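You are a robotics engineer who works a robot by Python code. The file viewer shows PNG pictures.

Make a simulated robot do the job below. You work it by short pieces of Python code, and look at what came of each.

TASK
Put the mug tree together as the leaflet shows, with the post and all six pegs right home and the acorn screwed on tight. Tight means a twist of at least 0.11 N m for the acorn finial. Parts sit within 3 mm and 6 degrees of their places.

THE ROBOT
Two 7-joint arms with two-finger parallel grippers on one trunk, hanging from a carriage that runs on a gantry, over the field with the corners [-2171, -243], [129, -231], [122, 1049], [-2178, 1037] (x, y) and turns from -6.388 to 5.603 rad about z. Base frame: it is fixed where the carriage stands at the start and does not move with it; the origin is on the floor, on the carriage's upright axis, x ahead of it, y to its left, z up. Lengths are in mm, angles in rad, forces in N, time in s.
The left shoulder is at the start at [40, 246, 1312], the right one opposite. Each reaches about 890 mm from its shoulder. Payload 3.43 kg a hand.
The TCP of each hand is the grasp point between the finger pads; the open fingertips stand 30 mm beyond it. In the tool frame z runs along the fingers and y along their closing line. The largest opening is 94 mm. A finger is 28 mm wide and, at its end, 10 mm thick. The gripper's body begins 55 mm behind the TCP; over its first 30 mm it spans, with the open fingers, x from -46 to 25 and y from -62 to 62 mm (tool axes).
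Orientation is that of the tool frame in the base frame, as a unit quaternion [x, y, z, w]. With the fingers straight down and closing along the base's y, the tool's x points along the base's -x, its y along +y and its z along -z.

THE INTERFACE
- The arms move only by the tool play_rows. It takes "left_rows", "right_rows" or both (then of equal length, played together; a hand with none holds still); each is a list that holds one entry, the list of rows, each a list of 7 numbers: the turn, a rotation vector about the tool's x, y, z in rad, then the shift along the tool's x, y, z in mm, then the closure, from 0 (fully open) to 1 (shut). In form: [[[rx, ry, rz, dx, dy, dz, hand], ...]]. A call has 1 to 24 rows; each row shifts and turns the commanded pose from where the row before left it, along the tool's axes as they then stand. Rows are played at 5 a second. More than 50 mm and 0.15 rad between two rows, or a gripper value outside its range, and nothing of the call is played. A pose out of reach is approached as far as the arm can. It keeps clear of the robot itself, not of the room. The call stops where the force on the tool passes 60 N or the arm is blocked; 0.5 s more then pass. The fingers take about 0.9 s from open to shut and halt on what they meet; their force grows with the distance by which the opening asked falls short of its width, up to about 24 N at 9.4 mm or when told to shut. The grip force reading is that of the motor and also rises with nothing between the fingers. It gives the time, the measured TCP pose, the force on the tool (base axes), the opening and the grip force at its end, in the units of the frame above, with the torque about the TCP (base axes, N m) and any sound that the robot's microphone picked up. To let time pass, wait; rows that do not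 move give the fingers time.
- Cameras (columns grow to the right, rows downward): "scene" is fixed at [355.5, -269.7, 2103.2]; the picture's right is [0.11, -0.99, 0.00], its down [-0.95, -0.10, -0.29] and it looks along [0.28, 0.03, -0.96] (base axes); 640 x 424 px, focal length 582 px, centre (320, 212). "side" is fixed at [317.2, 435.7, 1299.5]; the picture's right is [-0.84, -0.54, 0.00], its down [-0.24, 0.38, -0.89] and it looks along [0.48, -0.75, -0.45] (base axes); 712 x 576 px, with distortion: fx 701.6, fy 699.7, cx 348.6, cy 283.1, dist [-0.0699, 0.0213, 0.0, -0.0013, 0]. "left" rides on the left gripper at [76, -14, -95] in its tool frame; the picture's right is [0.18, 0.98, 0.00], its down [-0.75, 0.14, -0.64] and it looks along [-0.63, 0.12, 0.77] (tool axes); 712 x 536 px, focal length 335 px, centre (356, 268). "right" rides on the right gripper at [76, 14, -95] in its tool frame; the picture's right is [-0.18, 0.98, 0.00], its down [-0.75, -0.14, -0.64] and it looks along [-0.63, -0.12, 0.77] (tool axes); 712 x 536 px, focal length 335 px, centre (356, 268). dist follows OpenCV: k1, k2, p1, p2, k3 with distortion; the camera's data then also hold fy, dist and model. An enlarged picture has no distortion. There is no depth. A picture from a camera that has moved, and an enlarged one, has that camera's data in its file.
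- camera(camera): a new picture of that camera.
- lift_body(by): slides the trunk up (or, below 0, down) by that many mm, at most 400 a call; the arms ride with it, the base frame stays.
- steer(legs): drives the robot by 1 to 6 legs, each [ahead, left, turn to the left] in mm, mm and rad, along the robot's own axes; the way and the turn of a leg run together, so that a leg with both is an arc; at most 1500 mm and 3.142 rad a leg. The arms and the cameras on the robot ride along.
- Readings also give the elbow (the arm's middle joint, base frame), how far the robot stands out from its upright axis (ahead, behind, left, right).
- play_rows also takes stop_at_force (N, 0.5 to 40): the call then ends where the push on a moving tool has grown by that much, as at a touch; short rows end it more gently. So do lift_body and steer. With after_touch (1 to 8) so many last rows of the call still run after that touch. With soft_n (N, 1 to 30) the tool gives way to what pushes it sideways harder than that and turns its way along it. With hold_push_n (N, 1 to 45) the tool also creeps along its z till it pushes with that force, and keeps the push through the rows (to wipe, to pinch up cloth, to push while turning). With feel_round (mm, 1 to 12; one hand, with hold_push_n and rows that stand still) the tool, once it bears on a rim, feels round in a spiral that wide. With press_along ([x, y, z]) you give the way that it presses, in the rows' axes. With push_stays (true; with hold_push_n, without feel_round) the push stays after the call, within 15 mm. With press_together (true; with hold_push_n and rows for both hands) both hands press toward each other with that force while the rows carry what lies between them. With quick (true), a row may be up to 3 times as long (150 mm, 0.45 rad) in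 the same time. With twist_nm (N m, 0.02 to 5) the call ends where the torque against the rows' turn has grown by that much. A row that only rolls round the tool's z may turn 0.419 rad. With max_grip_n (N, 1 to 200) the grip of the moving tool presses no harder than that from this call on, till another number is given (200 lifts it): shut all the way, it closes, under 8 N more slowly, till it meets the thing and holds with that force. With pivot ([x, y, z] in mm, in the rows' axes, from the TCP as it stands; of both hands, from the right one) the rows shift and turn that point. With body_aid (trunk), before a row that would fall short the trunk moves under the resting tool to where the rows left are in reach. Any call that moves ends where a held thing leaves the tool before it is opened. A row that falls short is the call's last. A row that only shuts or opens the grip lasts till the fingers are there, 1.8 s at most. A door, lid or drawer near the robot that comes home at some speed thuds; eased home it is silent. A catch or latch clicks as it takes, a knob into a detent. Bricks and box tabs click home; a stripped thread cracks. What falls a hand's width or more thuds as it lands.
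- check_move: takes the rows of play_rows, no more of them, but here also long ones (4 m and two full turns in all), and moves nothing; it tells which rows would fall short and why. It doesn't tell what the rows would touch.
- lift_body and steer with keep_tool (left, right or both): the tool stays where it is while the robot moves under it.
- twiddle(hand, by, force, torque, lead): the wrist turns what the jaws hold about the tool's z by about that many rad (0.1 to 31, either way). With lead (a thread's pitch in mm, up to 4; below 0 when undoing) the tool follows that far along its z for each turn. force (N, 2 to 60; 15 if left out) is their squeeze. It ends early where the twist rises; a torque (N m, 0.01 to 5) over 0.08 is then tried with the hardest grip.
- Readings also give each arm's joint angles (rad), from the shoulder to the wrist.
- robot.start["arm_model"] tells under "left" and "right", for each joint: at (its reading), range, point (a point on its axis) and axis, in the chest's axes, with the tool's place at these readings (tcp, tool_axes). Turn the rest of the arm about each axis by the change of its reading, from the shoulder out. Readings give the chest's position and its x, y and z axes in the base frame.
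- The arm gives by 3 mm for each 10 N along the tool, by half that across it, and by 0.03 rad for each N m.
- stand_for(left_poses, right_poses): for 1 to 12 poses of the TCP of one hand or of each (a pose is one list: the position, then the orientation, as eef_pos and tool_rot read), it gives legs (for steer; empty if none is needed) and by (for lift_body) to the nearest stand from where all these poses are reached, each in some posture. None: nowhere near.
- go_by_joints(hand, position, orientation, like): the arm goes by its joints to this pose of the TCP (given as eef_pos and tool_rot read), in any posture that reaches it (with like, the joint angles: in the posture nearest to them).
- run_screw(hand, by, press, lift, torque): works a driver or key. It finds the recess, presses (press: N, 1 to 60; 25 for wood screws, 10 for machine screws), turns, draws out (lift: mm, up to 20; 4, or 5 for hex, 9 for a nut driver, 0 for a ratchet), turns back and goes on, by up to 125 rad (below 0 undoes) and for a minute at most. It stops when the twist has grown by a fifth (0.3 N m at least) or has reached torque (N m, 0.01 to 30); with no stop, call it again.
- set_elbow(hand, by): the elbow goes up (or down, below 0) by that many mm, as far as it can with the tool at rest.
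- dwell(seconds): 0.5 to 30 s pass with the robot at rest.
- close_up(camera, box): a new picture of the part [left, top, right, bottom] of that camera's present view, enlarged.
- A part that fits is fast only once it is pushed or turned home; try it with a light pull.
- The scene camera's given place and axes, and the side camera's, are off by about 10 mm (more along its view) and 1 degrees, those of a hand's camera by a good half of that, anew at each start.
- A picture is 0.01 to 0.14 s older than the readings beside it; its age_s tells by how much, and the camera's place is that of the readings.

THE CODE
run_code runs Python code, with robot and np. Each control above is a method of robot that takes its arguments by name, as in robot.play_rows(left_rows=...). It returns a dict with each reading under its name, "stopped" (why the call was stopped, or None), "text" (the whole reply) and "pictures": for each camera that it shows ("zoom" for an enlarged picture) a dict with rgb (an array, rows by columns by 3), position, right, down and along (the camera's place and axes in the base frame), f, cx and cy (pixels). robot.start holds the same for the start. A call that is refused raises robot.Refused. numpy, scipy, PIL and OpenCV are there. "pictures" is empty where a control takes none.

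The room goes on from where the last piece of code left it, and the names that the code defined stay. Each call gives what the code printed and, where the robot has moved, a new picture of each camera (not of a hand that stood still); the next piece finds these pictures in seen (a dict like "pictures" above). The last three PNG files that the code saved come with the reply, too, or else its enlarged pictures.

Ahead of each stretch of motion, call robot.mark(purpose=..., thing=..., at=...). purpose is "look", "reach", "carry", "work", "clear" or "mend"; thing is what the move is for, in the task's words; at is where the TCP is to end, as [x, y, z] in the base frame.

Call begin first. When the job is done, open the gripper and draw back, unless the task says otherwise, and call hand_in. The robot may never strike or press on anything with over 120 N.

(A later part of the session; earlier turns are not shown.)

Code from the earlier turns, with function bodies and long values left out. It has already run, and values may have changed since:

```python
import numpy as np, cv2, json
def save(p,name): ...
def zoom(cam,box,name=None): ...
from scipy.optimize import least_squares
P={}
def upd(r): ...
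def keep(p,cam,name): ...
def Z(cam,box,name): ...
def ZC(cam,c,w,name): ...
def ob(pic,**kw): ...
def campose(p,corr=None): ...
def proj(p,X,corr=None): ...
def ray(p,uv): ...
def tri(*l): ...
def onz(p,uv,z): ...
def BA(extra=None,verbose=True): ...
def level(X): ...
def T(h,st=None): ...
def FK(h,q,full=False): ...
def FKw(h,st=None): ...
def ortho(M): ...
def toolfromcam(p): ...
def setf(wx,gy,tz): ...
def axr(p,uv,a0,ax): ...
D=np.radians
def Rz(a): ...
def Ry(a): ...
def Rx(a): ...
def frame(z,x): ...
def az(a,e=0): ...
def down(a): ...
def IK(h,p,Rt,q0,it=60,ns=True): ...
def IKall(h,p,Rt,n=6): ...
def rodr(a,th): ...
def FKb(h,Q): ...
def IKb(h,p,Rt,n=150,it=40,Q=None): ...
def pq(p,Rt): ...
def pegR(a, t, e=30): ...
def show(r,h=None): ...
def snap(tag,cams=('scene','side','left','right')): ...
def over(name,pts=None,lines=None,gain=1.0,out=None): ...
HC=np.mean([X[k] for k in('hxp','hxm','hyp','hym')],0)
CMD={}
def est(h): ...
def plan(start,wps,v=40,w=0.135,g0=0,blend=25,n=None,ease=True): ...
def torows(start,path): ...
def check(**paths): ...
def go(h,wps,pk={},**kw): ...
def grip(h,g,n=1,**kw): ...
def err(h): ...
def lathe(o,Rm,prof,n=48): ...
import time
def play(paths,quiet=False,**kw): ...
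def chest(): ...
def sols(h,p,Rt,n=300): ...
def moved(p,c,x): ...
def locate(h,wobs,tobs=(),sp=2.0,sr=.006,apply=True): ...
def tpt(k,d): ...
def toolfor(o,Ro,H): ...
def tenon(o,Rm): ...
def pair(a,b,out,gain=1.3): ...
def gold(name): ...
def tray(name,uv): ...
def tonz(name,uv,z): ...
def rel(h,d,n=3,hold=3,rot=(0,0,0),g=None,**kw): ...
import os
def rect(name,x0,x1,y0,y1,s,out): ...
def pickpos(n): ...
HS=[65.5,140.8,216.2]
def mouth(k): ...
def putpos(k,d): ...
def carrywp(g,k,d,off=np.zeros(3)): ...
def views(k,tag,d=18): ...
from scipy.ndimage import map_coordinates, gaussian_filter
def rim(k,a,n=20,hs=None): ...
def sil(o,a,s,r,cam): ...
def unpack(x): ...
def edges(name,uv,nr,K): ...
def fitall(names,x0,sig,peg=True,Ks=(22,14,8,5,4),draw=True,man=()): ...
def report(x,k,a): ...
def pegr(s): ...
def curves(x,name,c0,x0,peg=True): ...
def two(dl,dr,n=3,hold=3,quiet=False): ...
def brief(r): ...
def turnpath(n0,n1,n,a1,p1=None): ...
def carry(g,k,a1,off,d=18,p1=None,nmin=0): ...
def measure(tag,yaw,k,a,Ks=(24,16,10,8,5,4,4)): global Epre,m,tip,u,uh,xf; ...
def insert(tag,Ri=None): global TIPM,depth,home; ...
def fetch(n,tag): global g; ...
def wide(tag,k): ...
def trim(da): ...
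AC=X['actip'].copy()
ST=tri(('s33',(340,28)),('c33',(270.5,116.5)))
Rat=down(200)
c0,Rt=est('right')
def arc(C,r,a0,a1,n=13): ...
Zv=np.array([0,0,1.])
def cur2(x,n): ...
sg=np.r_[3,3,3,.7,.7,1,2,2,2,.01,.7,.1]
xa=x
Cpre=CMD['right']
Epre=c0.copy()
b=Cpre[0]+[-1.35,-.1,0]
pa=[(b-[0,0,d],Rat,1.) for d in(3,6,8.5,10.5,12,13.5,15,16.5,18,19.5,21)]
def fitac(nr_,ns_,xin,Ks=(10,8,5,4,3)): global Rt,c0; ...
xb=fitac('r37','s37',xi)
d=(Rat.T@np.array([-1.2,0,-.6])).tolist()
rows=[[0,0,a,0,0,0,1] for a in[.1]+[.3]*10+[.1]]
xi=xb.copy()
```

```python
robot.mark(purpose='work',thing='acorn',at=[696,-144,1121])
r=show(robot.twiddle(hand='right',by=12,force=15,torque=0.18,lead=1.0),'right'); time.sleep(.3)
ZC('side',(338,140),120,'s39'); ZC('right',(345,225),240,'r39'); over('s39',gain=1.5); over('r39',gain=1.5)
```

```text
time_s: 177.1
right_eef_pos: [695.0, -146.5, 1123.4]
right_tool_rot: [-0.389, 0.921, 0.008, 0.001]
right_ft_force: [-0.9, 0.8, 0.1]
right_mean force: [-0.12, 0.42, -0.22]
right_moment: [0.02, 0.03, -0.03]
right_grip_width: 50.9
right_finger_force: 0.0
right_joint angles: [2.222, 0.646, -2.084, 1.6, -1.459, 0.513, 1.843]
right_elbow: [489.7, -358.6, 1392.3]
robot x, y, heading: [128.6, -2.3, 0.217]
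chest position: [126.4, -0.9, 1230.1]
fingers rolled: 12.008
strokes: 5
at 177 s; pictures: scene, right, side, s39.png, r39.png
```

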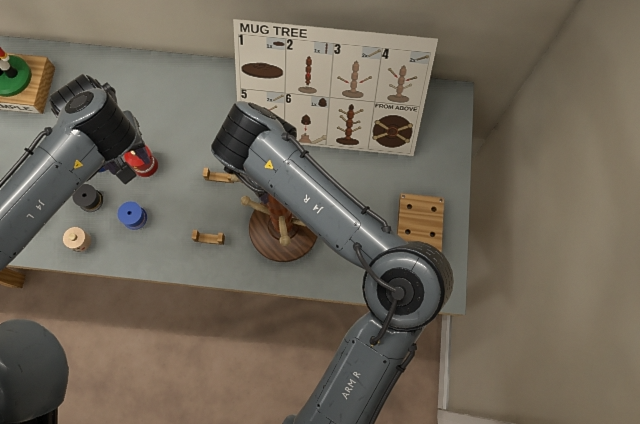

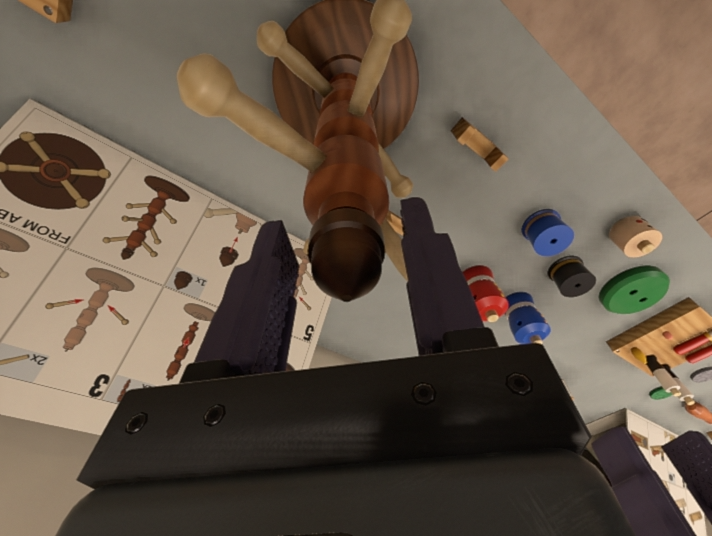

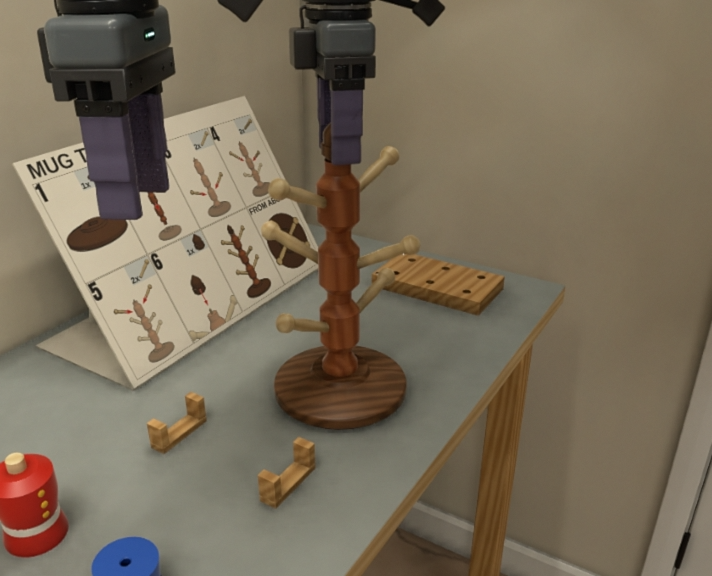

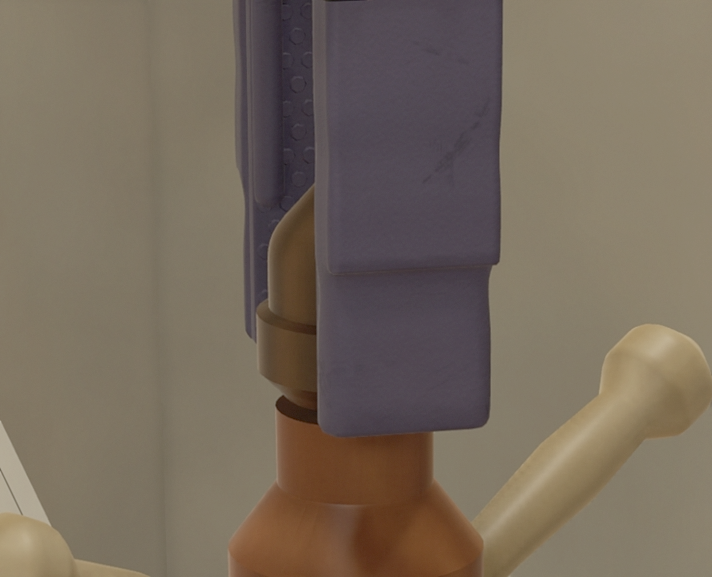

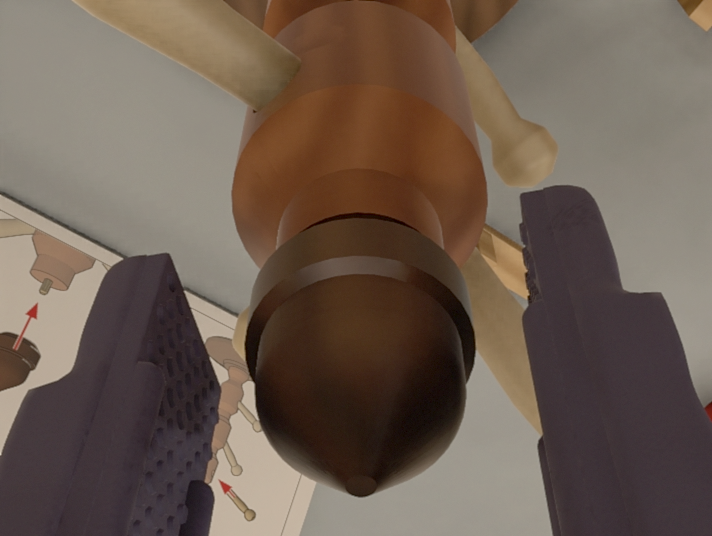

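```python
r=show(robot.twiddle(hand='right',by=20,force=15,torque=0.18,lead=1.0),'right'); time.sleep(.3)
ZC('side',(338,140),120,'s40'); ZC('right',(345,225),240,'r40'); over('s40',gain=1.5); over('r40',gain=1.5)
```

```text
time_s: 212.1
right_eef_pos: [694.9, -146.1, 1122.9]
right_tool_rot: [0.989, -0.149, -0.005, -0.011]
right_ft_force: [-0.3, -0.3, -0.6]
right_mean force: [-0.11, 0.18, -0.03]
right_moment: [-0.02, -0.02, 0.0]
right_grip_width: 50.9
right_finger_force: 0.0
right_joint angles: [2.272, 0.628, -2.171, 1.616, -1.386, 0.56, -0.178]
right_elbow: [486.5, -354.1, 1403.1]
robot x, y, heading: [128.6, -2.3, 0.217]
chest position: [126.4, -0.9, 1230.1]
fingers rolled: 10.455
strokes: 6
stopped: the twist at the wrist rose to the torque asked for
at 212 s; pictures: scene, right, side, s40.png, r40.png
```

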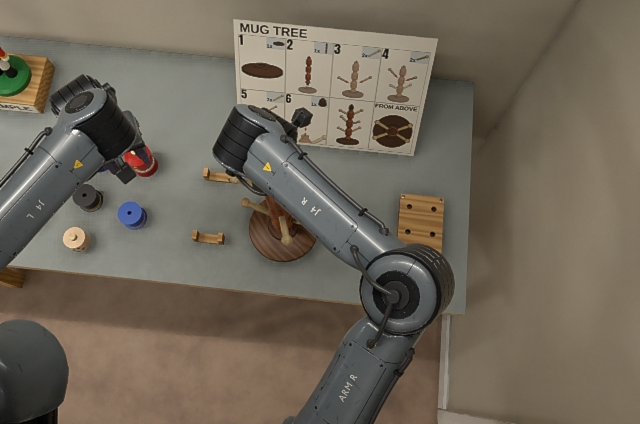

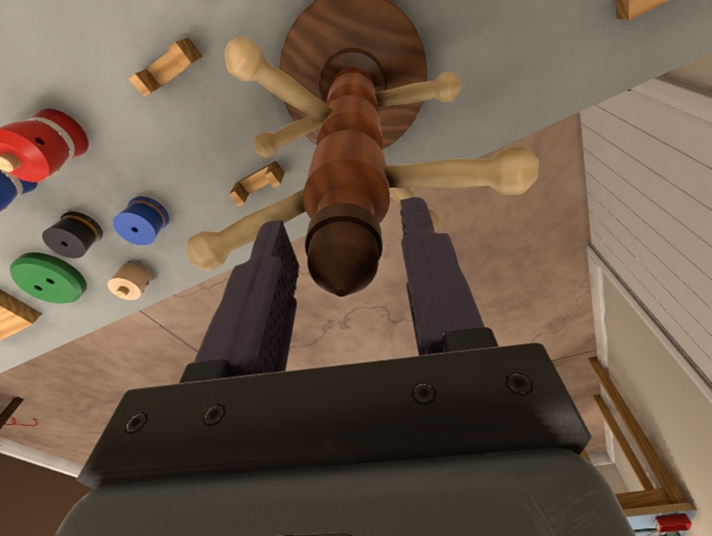

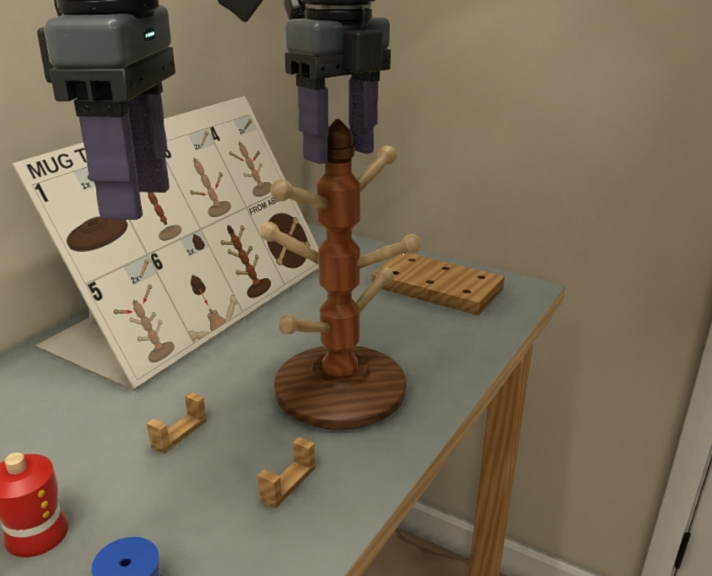

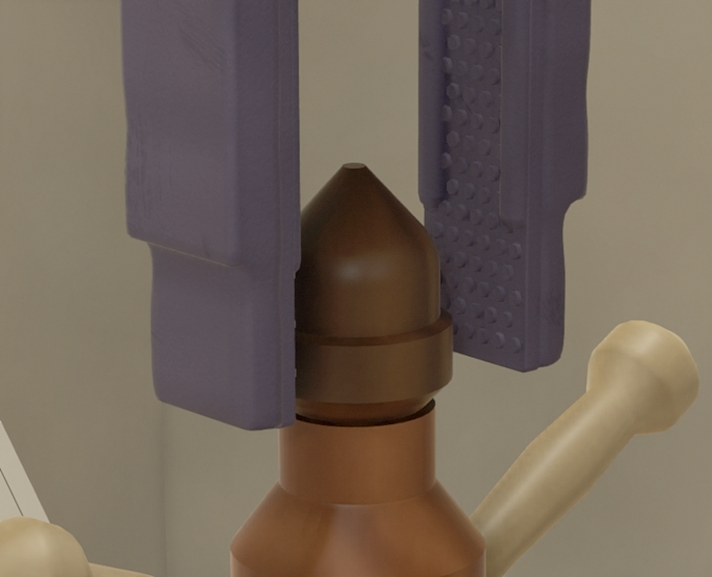

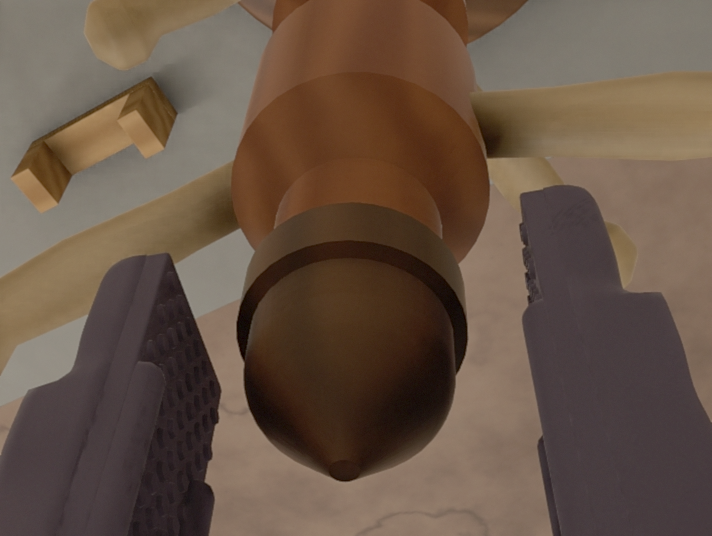

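```python
c,Rt=est('right'); a=np.degrees(np.arctan2(Rt[1,0],Rt[0,0])); CMD['right']=(c,Rt); R1=down(a)
p1=c+Rt@[0,-1.3,24]-R1@[0,0,24]
robot.mark(purpose='work',thing='acorn',at=p1.tolist())
ZC('scene',(284,227),106,'c41a')
r=play({'right':[(p1,R1,1.0)]*6},quiet=True,max_grip_n=200); brief(r); print(r['right_finger_force'])
r=show(robot.play_rows(right_rows=[[[0,0,.015,0,0,0,1]]*22],twist_nm=.17),'right')
r=show(robot.dwell(seconds=.5),'right')
ZC('side',(338,140),120,'s41'); ZC('scene',(284,227),106,'c41'); pair('c41a','c41','a'); pair('s40','s41','b')
for n in('c41a','c41','s41'): os.remove(n+'.png')
```

```text
{'stopped': None, 'time_s': 213.4, 'left_eef_pos': [702.0, 117.1, 1152.0], 'left_ft_force': [0.4, 0.2, -0.3], 'left_mean force': [-0.12, 0.16, -0.23], 'left_moment': [0.01, 0.01, -0.01], 'left_grip_width': 47.1, 'right_eef_pos': [694.6, -143.9, 1122.8], 'right_ft_force': [0.9, -0.2, -0.1], 'right_mean force': [-0.09, -0.31, 0.22], 'right_moment': [0.02, -0.01, -0.02], 'right_grip_width': 33.1}
23.9
time_s: 214.9
right_eef_pos: [694.7, -143.8, 1122.8]
right_tool_rot: [0.985, -0.171, 0.001, -0.002]
right_ft_force: [-0.8, 0.4, 0.0]
right_moment: [-0.01, 0.01, 0.01]
right_grip_width: 33.1
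right_finger_force: 23.6
right_joint angles: [2.327, 0.583, -2.26, 1.632, -1.318, 0.593, -0.098]
right_elbow: [477.6, -342.4, 1417.2]
right joints allow a turn about the tool's z of: [3.142, -2.967]
robot x, y, heading: [128.6, -2.3, 0.217]
chest position: [126.4, -0.9, 1229.8]
stopped in row 6 (right hand): the torque grew by the amount asked; the commanded pose is now the measured one
time_s: 215.4
right_eef_pos: [694.7, -143.7, 1122.8]
right_tool_rot: [0.985, -0.171, 0.001, -0.002]
right_ft_force: [-0.2, 0.2, -0.9]
right_mean force: [0.23, -0.53, -0.48]
right_moment: [0.02, -0.04, -0.01]
right_grip_width: 33.1
right_finger_force: 23.2
right_joint angles: [2.327, 0.583, -2.26, 1.632, -1.318, 0.593, -0.098]
right_elbow: [477.6, -342.4, 1417.2]
robot x, y, heading: [128.6, -2.3, 0.217]
chest position: [126.4, -0.9, 1229.8]
at 215 s; pictures: scene, right, side, a.png, b.png
```

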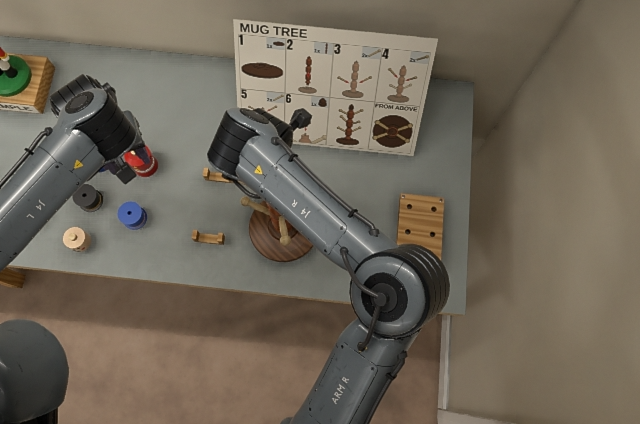

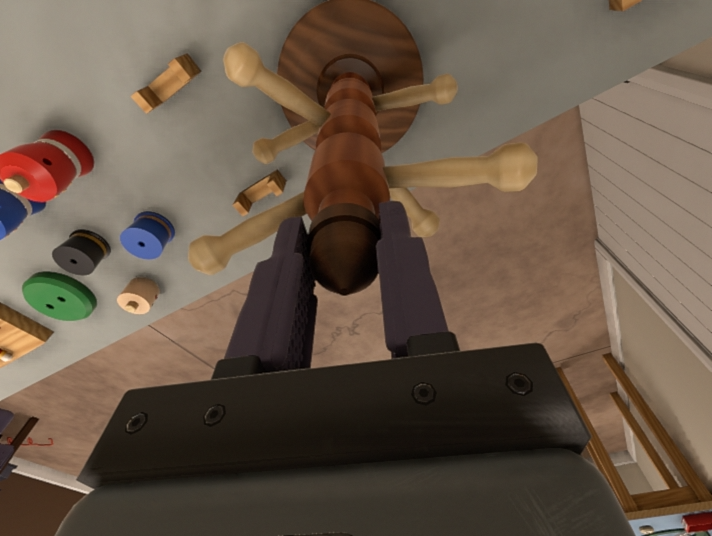

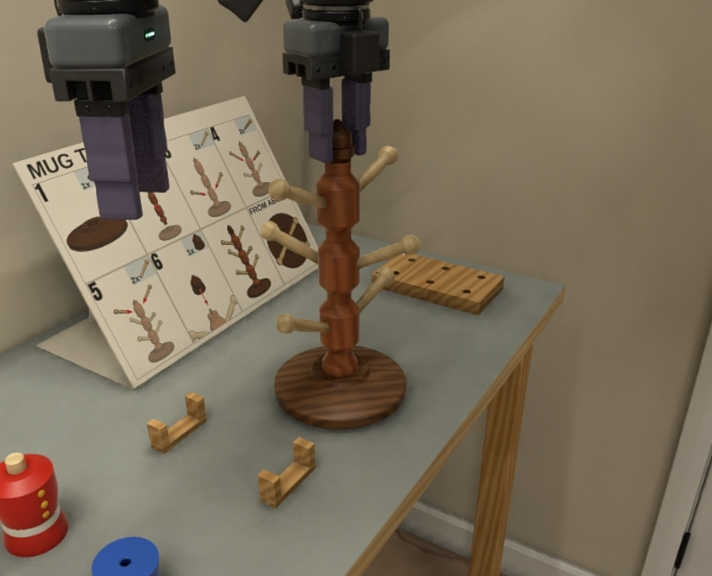

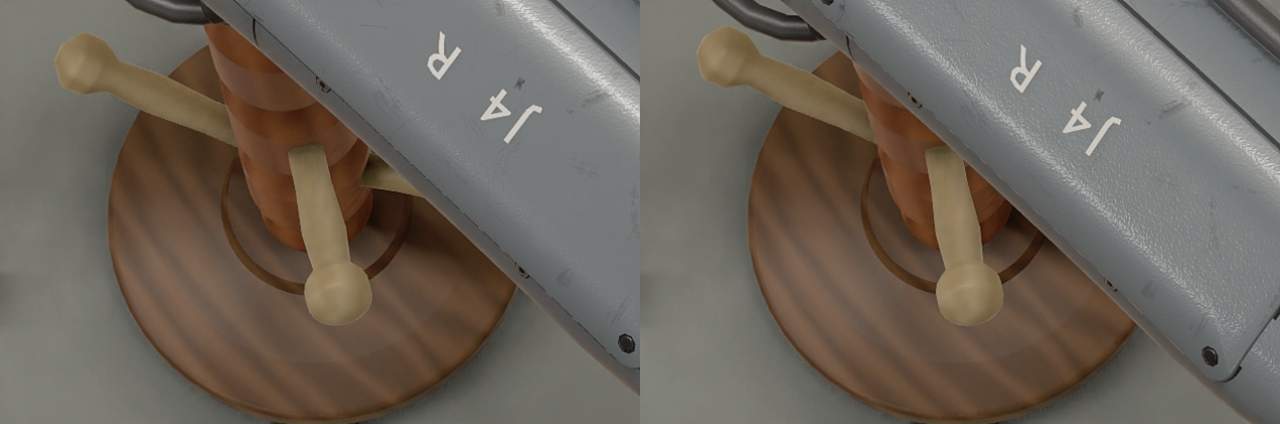

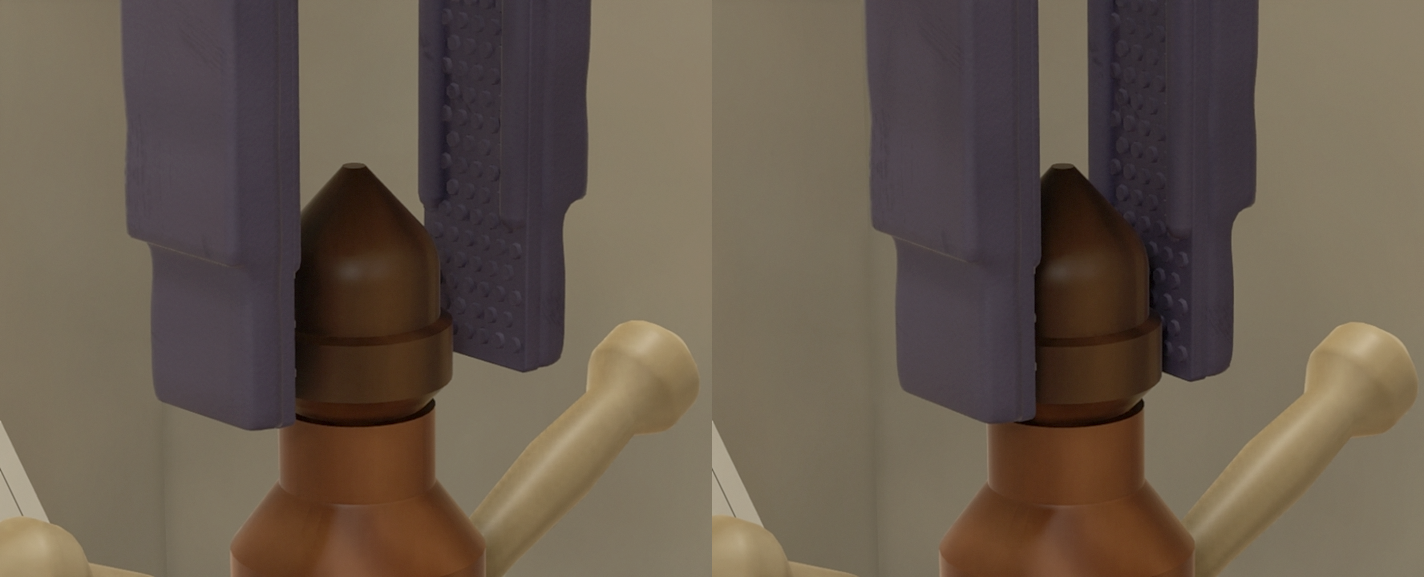

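```python
def basefit(name):
    rr,tt=np.meshgrid(np.linspace(42,74,33),D(np.r_[100:185:1.])); 
    def samp(n,c,th):
        W=np.stack([c[0]+rr*np.cos(tt+th),c[1]+rr*np.sin(tt+th),824-(rr-40)*.15],-1); uv=proj(n,W)
        g_=np.log(P[n]['rgb'][...,0].astype(float)+5); v=map_coordinates(gaussian_filter(g_,1.5),[uv[...,1],uv[...,0]],order=1); return v-gaussian_filter(v,5)
    ref=samp('sc_base',HC,0)
    best=min((least_squares(lambda x:(samp(name,HC[:2]+x[:2],D(x[2]))-ref).ravel()*20,[0,0,t0],loss='cauchy',diff_step=None,x_scale=1) for t0 in(-6,-3,0)),key=lambda s:s.cost); return best.x
print('base dx,dy,turn',basefit('c41'),basefit('c41a'),basefit('c33'))
ZC('side',(345,270),330,'s42')
for n,l in(('c41',((85,56),(329,293))),('c41a',((85,63),(338,293))),('c33',((124,199),(332,385)))):
    print(n,[np.degrees(np.arctan2(*(onz(n,uv,HC[2]+HS[k]+27.3)-[695.3,-144.2,0])[1::-1])).round(1) for k,uv in enumerate(l)])
```

```text
base dx,dy,turn [ 0.471 -0.081 -5.572] [ 0.374 -0.175 -5.55 ] [ 0.651  0.026 -5.529]
c41 [np.float64(77.7), np.float64(-162.4)]
c41a [np.float64(79.4), np.float64(-160.4)]
c33 [np.float64(79.4), np.float64(-159.7)]
at 215 s; pictures: s42.png
```

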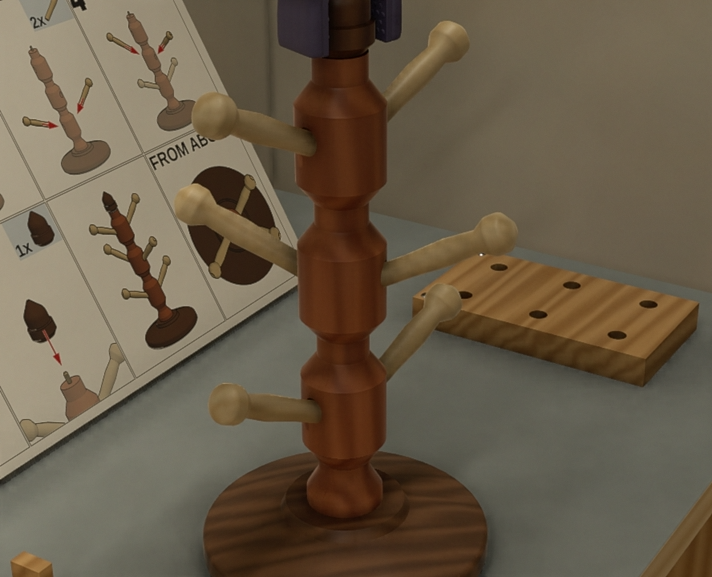

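```python
CMD['right']=est('right'); c,Rt=CMD['right']; end=c+[-25,-120,75]
robot.mark(purpose='clear',thing='acorn',at=end.tolist())
pa=[(c,Rt,.3)]+plan((c,Rt),[(c+[0,0,65],Rt),(end,Rt)],g0=.3,v=25,blend=15)
ck=check(right=pa); print(ck); assert 'fall short' not in ck
r=play({'right':pa}); time.sleep(.5)
ZC('side',(345,270),390,'s43'); ZC('scene',(285,205),150,'c43')
```

```text
every row is in reach
time_s: 218.4
right_eef_pos: [670.5, -264.3, 1199.1]
right_tool_rot: [0.985, -0.171, 0.001, -0.002]
right_ft_force: [0.2, 0.7, -0.2]
right_moment: [0.01, -0.02, -0.06]
right_grip_width: 65.8
right_finger_force: 0.0
right_joint angles: [2.672, 0.709, -2.543, 1.669, -1.414, 0.733, -0.386]
right_elbow: [407.1, -400.4, 1457.7]
right joints allow a turn about the tool's z of: [3.316, -2.618]
robot x, y, heading: [128.6, -2.2, 0.217]
chest position: [126.3, -0.2, 1229.1]
at 218 s; pictures: scene, right, side, s43.png, c43.png
```

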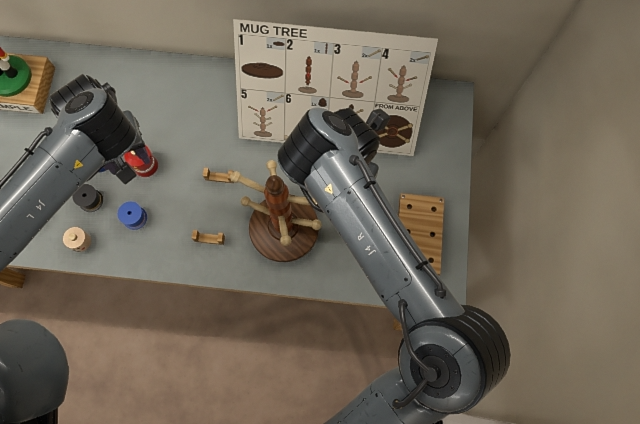

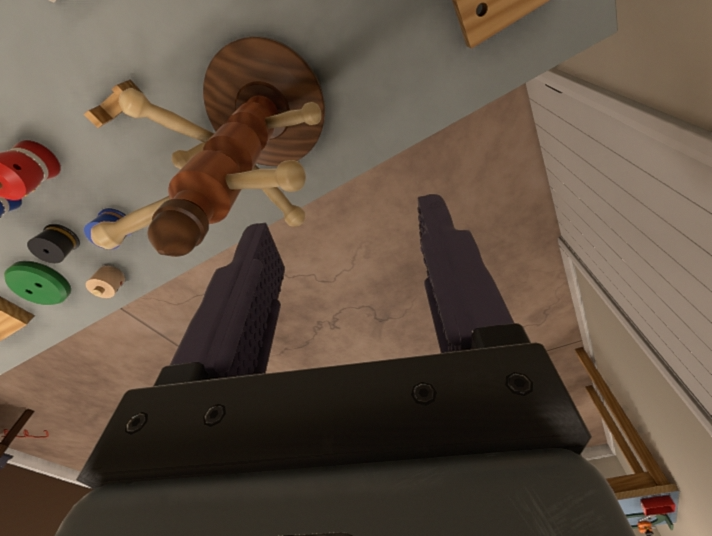

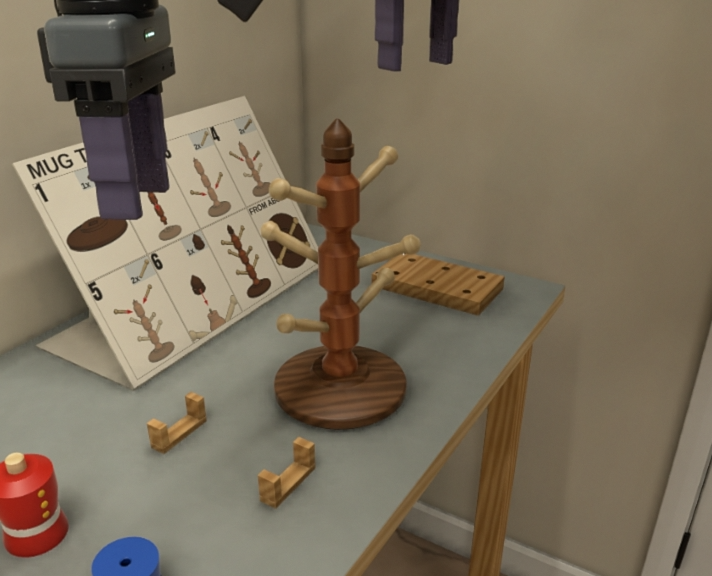

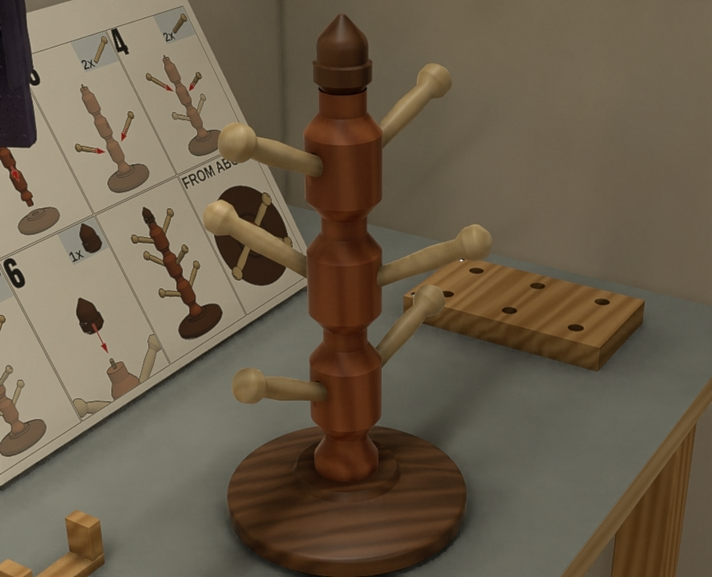

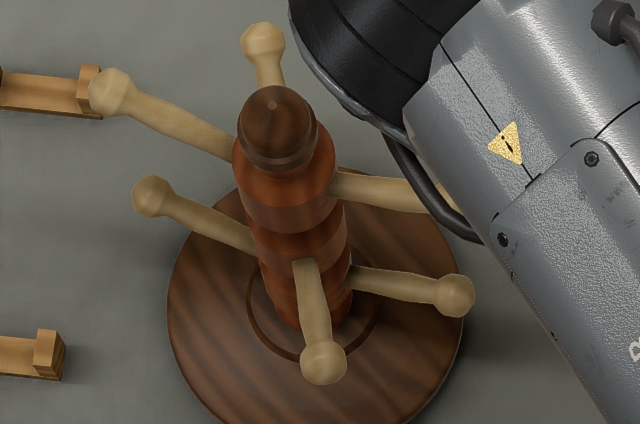

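```python
TT=tri(('s43',(342,15)),('c43',(272,105))); print('acorn tip over the base top',TT-HC)
for n,k,a,b in(('3b',2,(238,143),(112,91)),('2a',1,(474,242),(323,362)),('2b',1,(221,218),(263,43)),('1a',0,(429,300),(454,296)),('1b',0,(249,386),(153,196))):
    B=tri(('s43',a),('c43',b)); d=B-ST; rr=np.hypot(d[0],d[1])-23; dz=B[2]-HC[2]-HS[k]+.4; print(n,'len',np.hypot(rr,dz).round(1),'elev',np.degrees(np.arctan2(dz,rr)).round(1),'az',np.degrees(np.arctan2(d[1],d[0])).round(1))
print('3a expected px',proj('s43',np.r_[ST[:2],HC[2]+HS[2]-.4]+az(-102)*23+az(-102,25.7)*62.5),'seen (434,81)')
ZC('side',(341,365),120,'a'); over('a',gain=1.5); ZC('side',(338,160),120,'b'); over('b',gain=1.5)
keep(robot.camera(camera='scene')['pictures']['scene'],'scene','sceneF'); pair('scene0','sceneF','c',1)
```

```text
acorn tip over the base top [  1.787  -0.402 297.686]
3b len 62.6 elev 25.5 az 77.4
2a len 63.4 elev 26.4 az -162.4
2b len 62.3 elev 25.9 az 17.8
1a len 62.8 elev 26.1 az -102.8
1b len 62.7 elev 25.5 az 77.7
3a expected px [434.508  81.646] seen (434,81)
at 218 s; pictures: a.png, b.png, c.png
```

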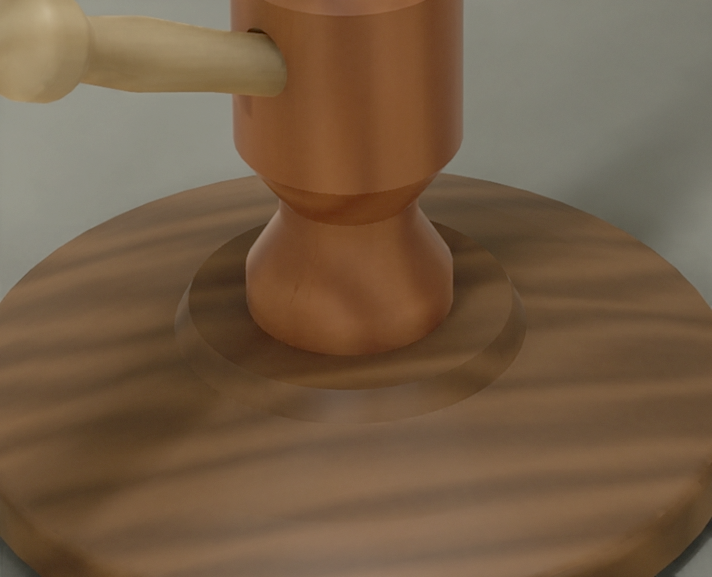

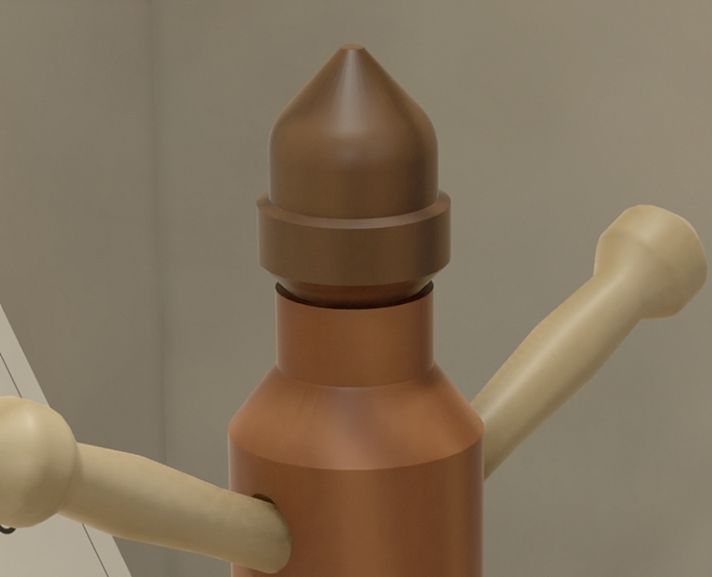

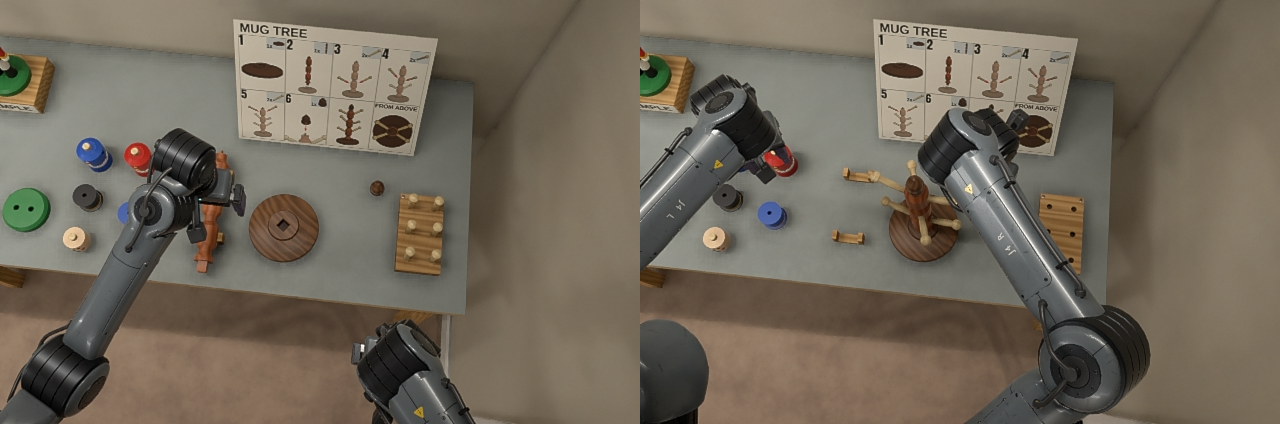

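Request:
hand_in()

```text
Handed in.
```

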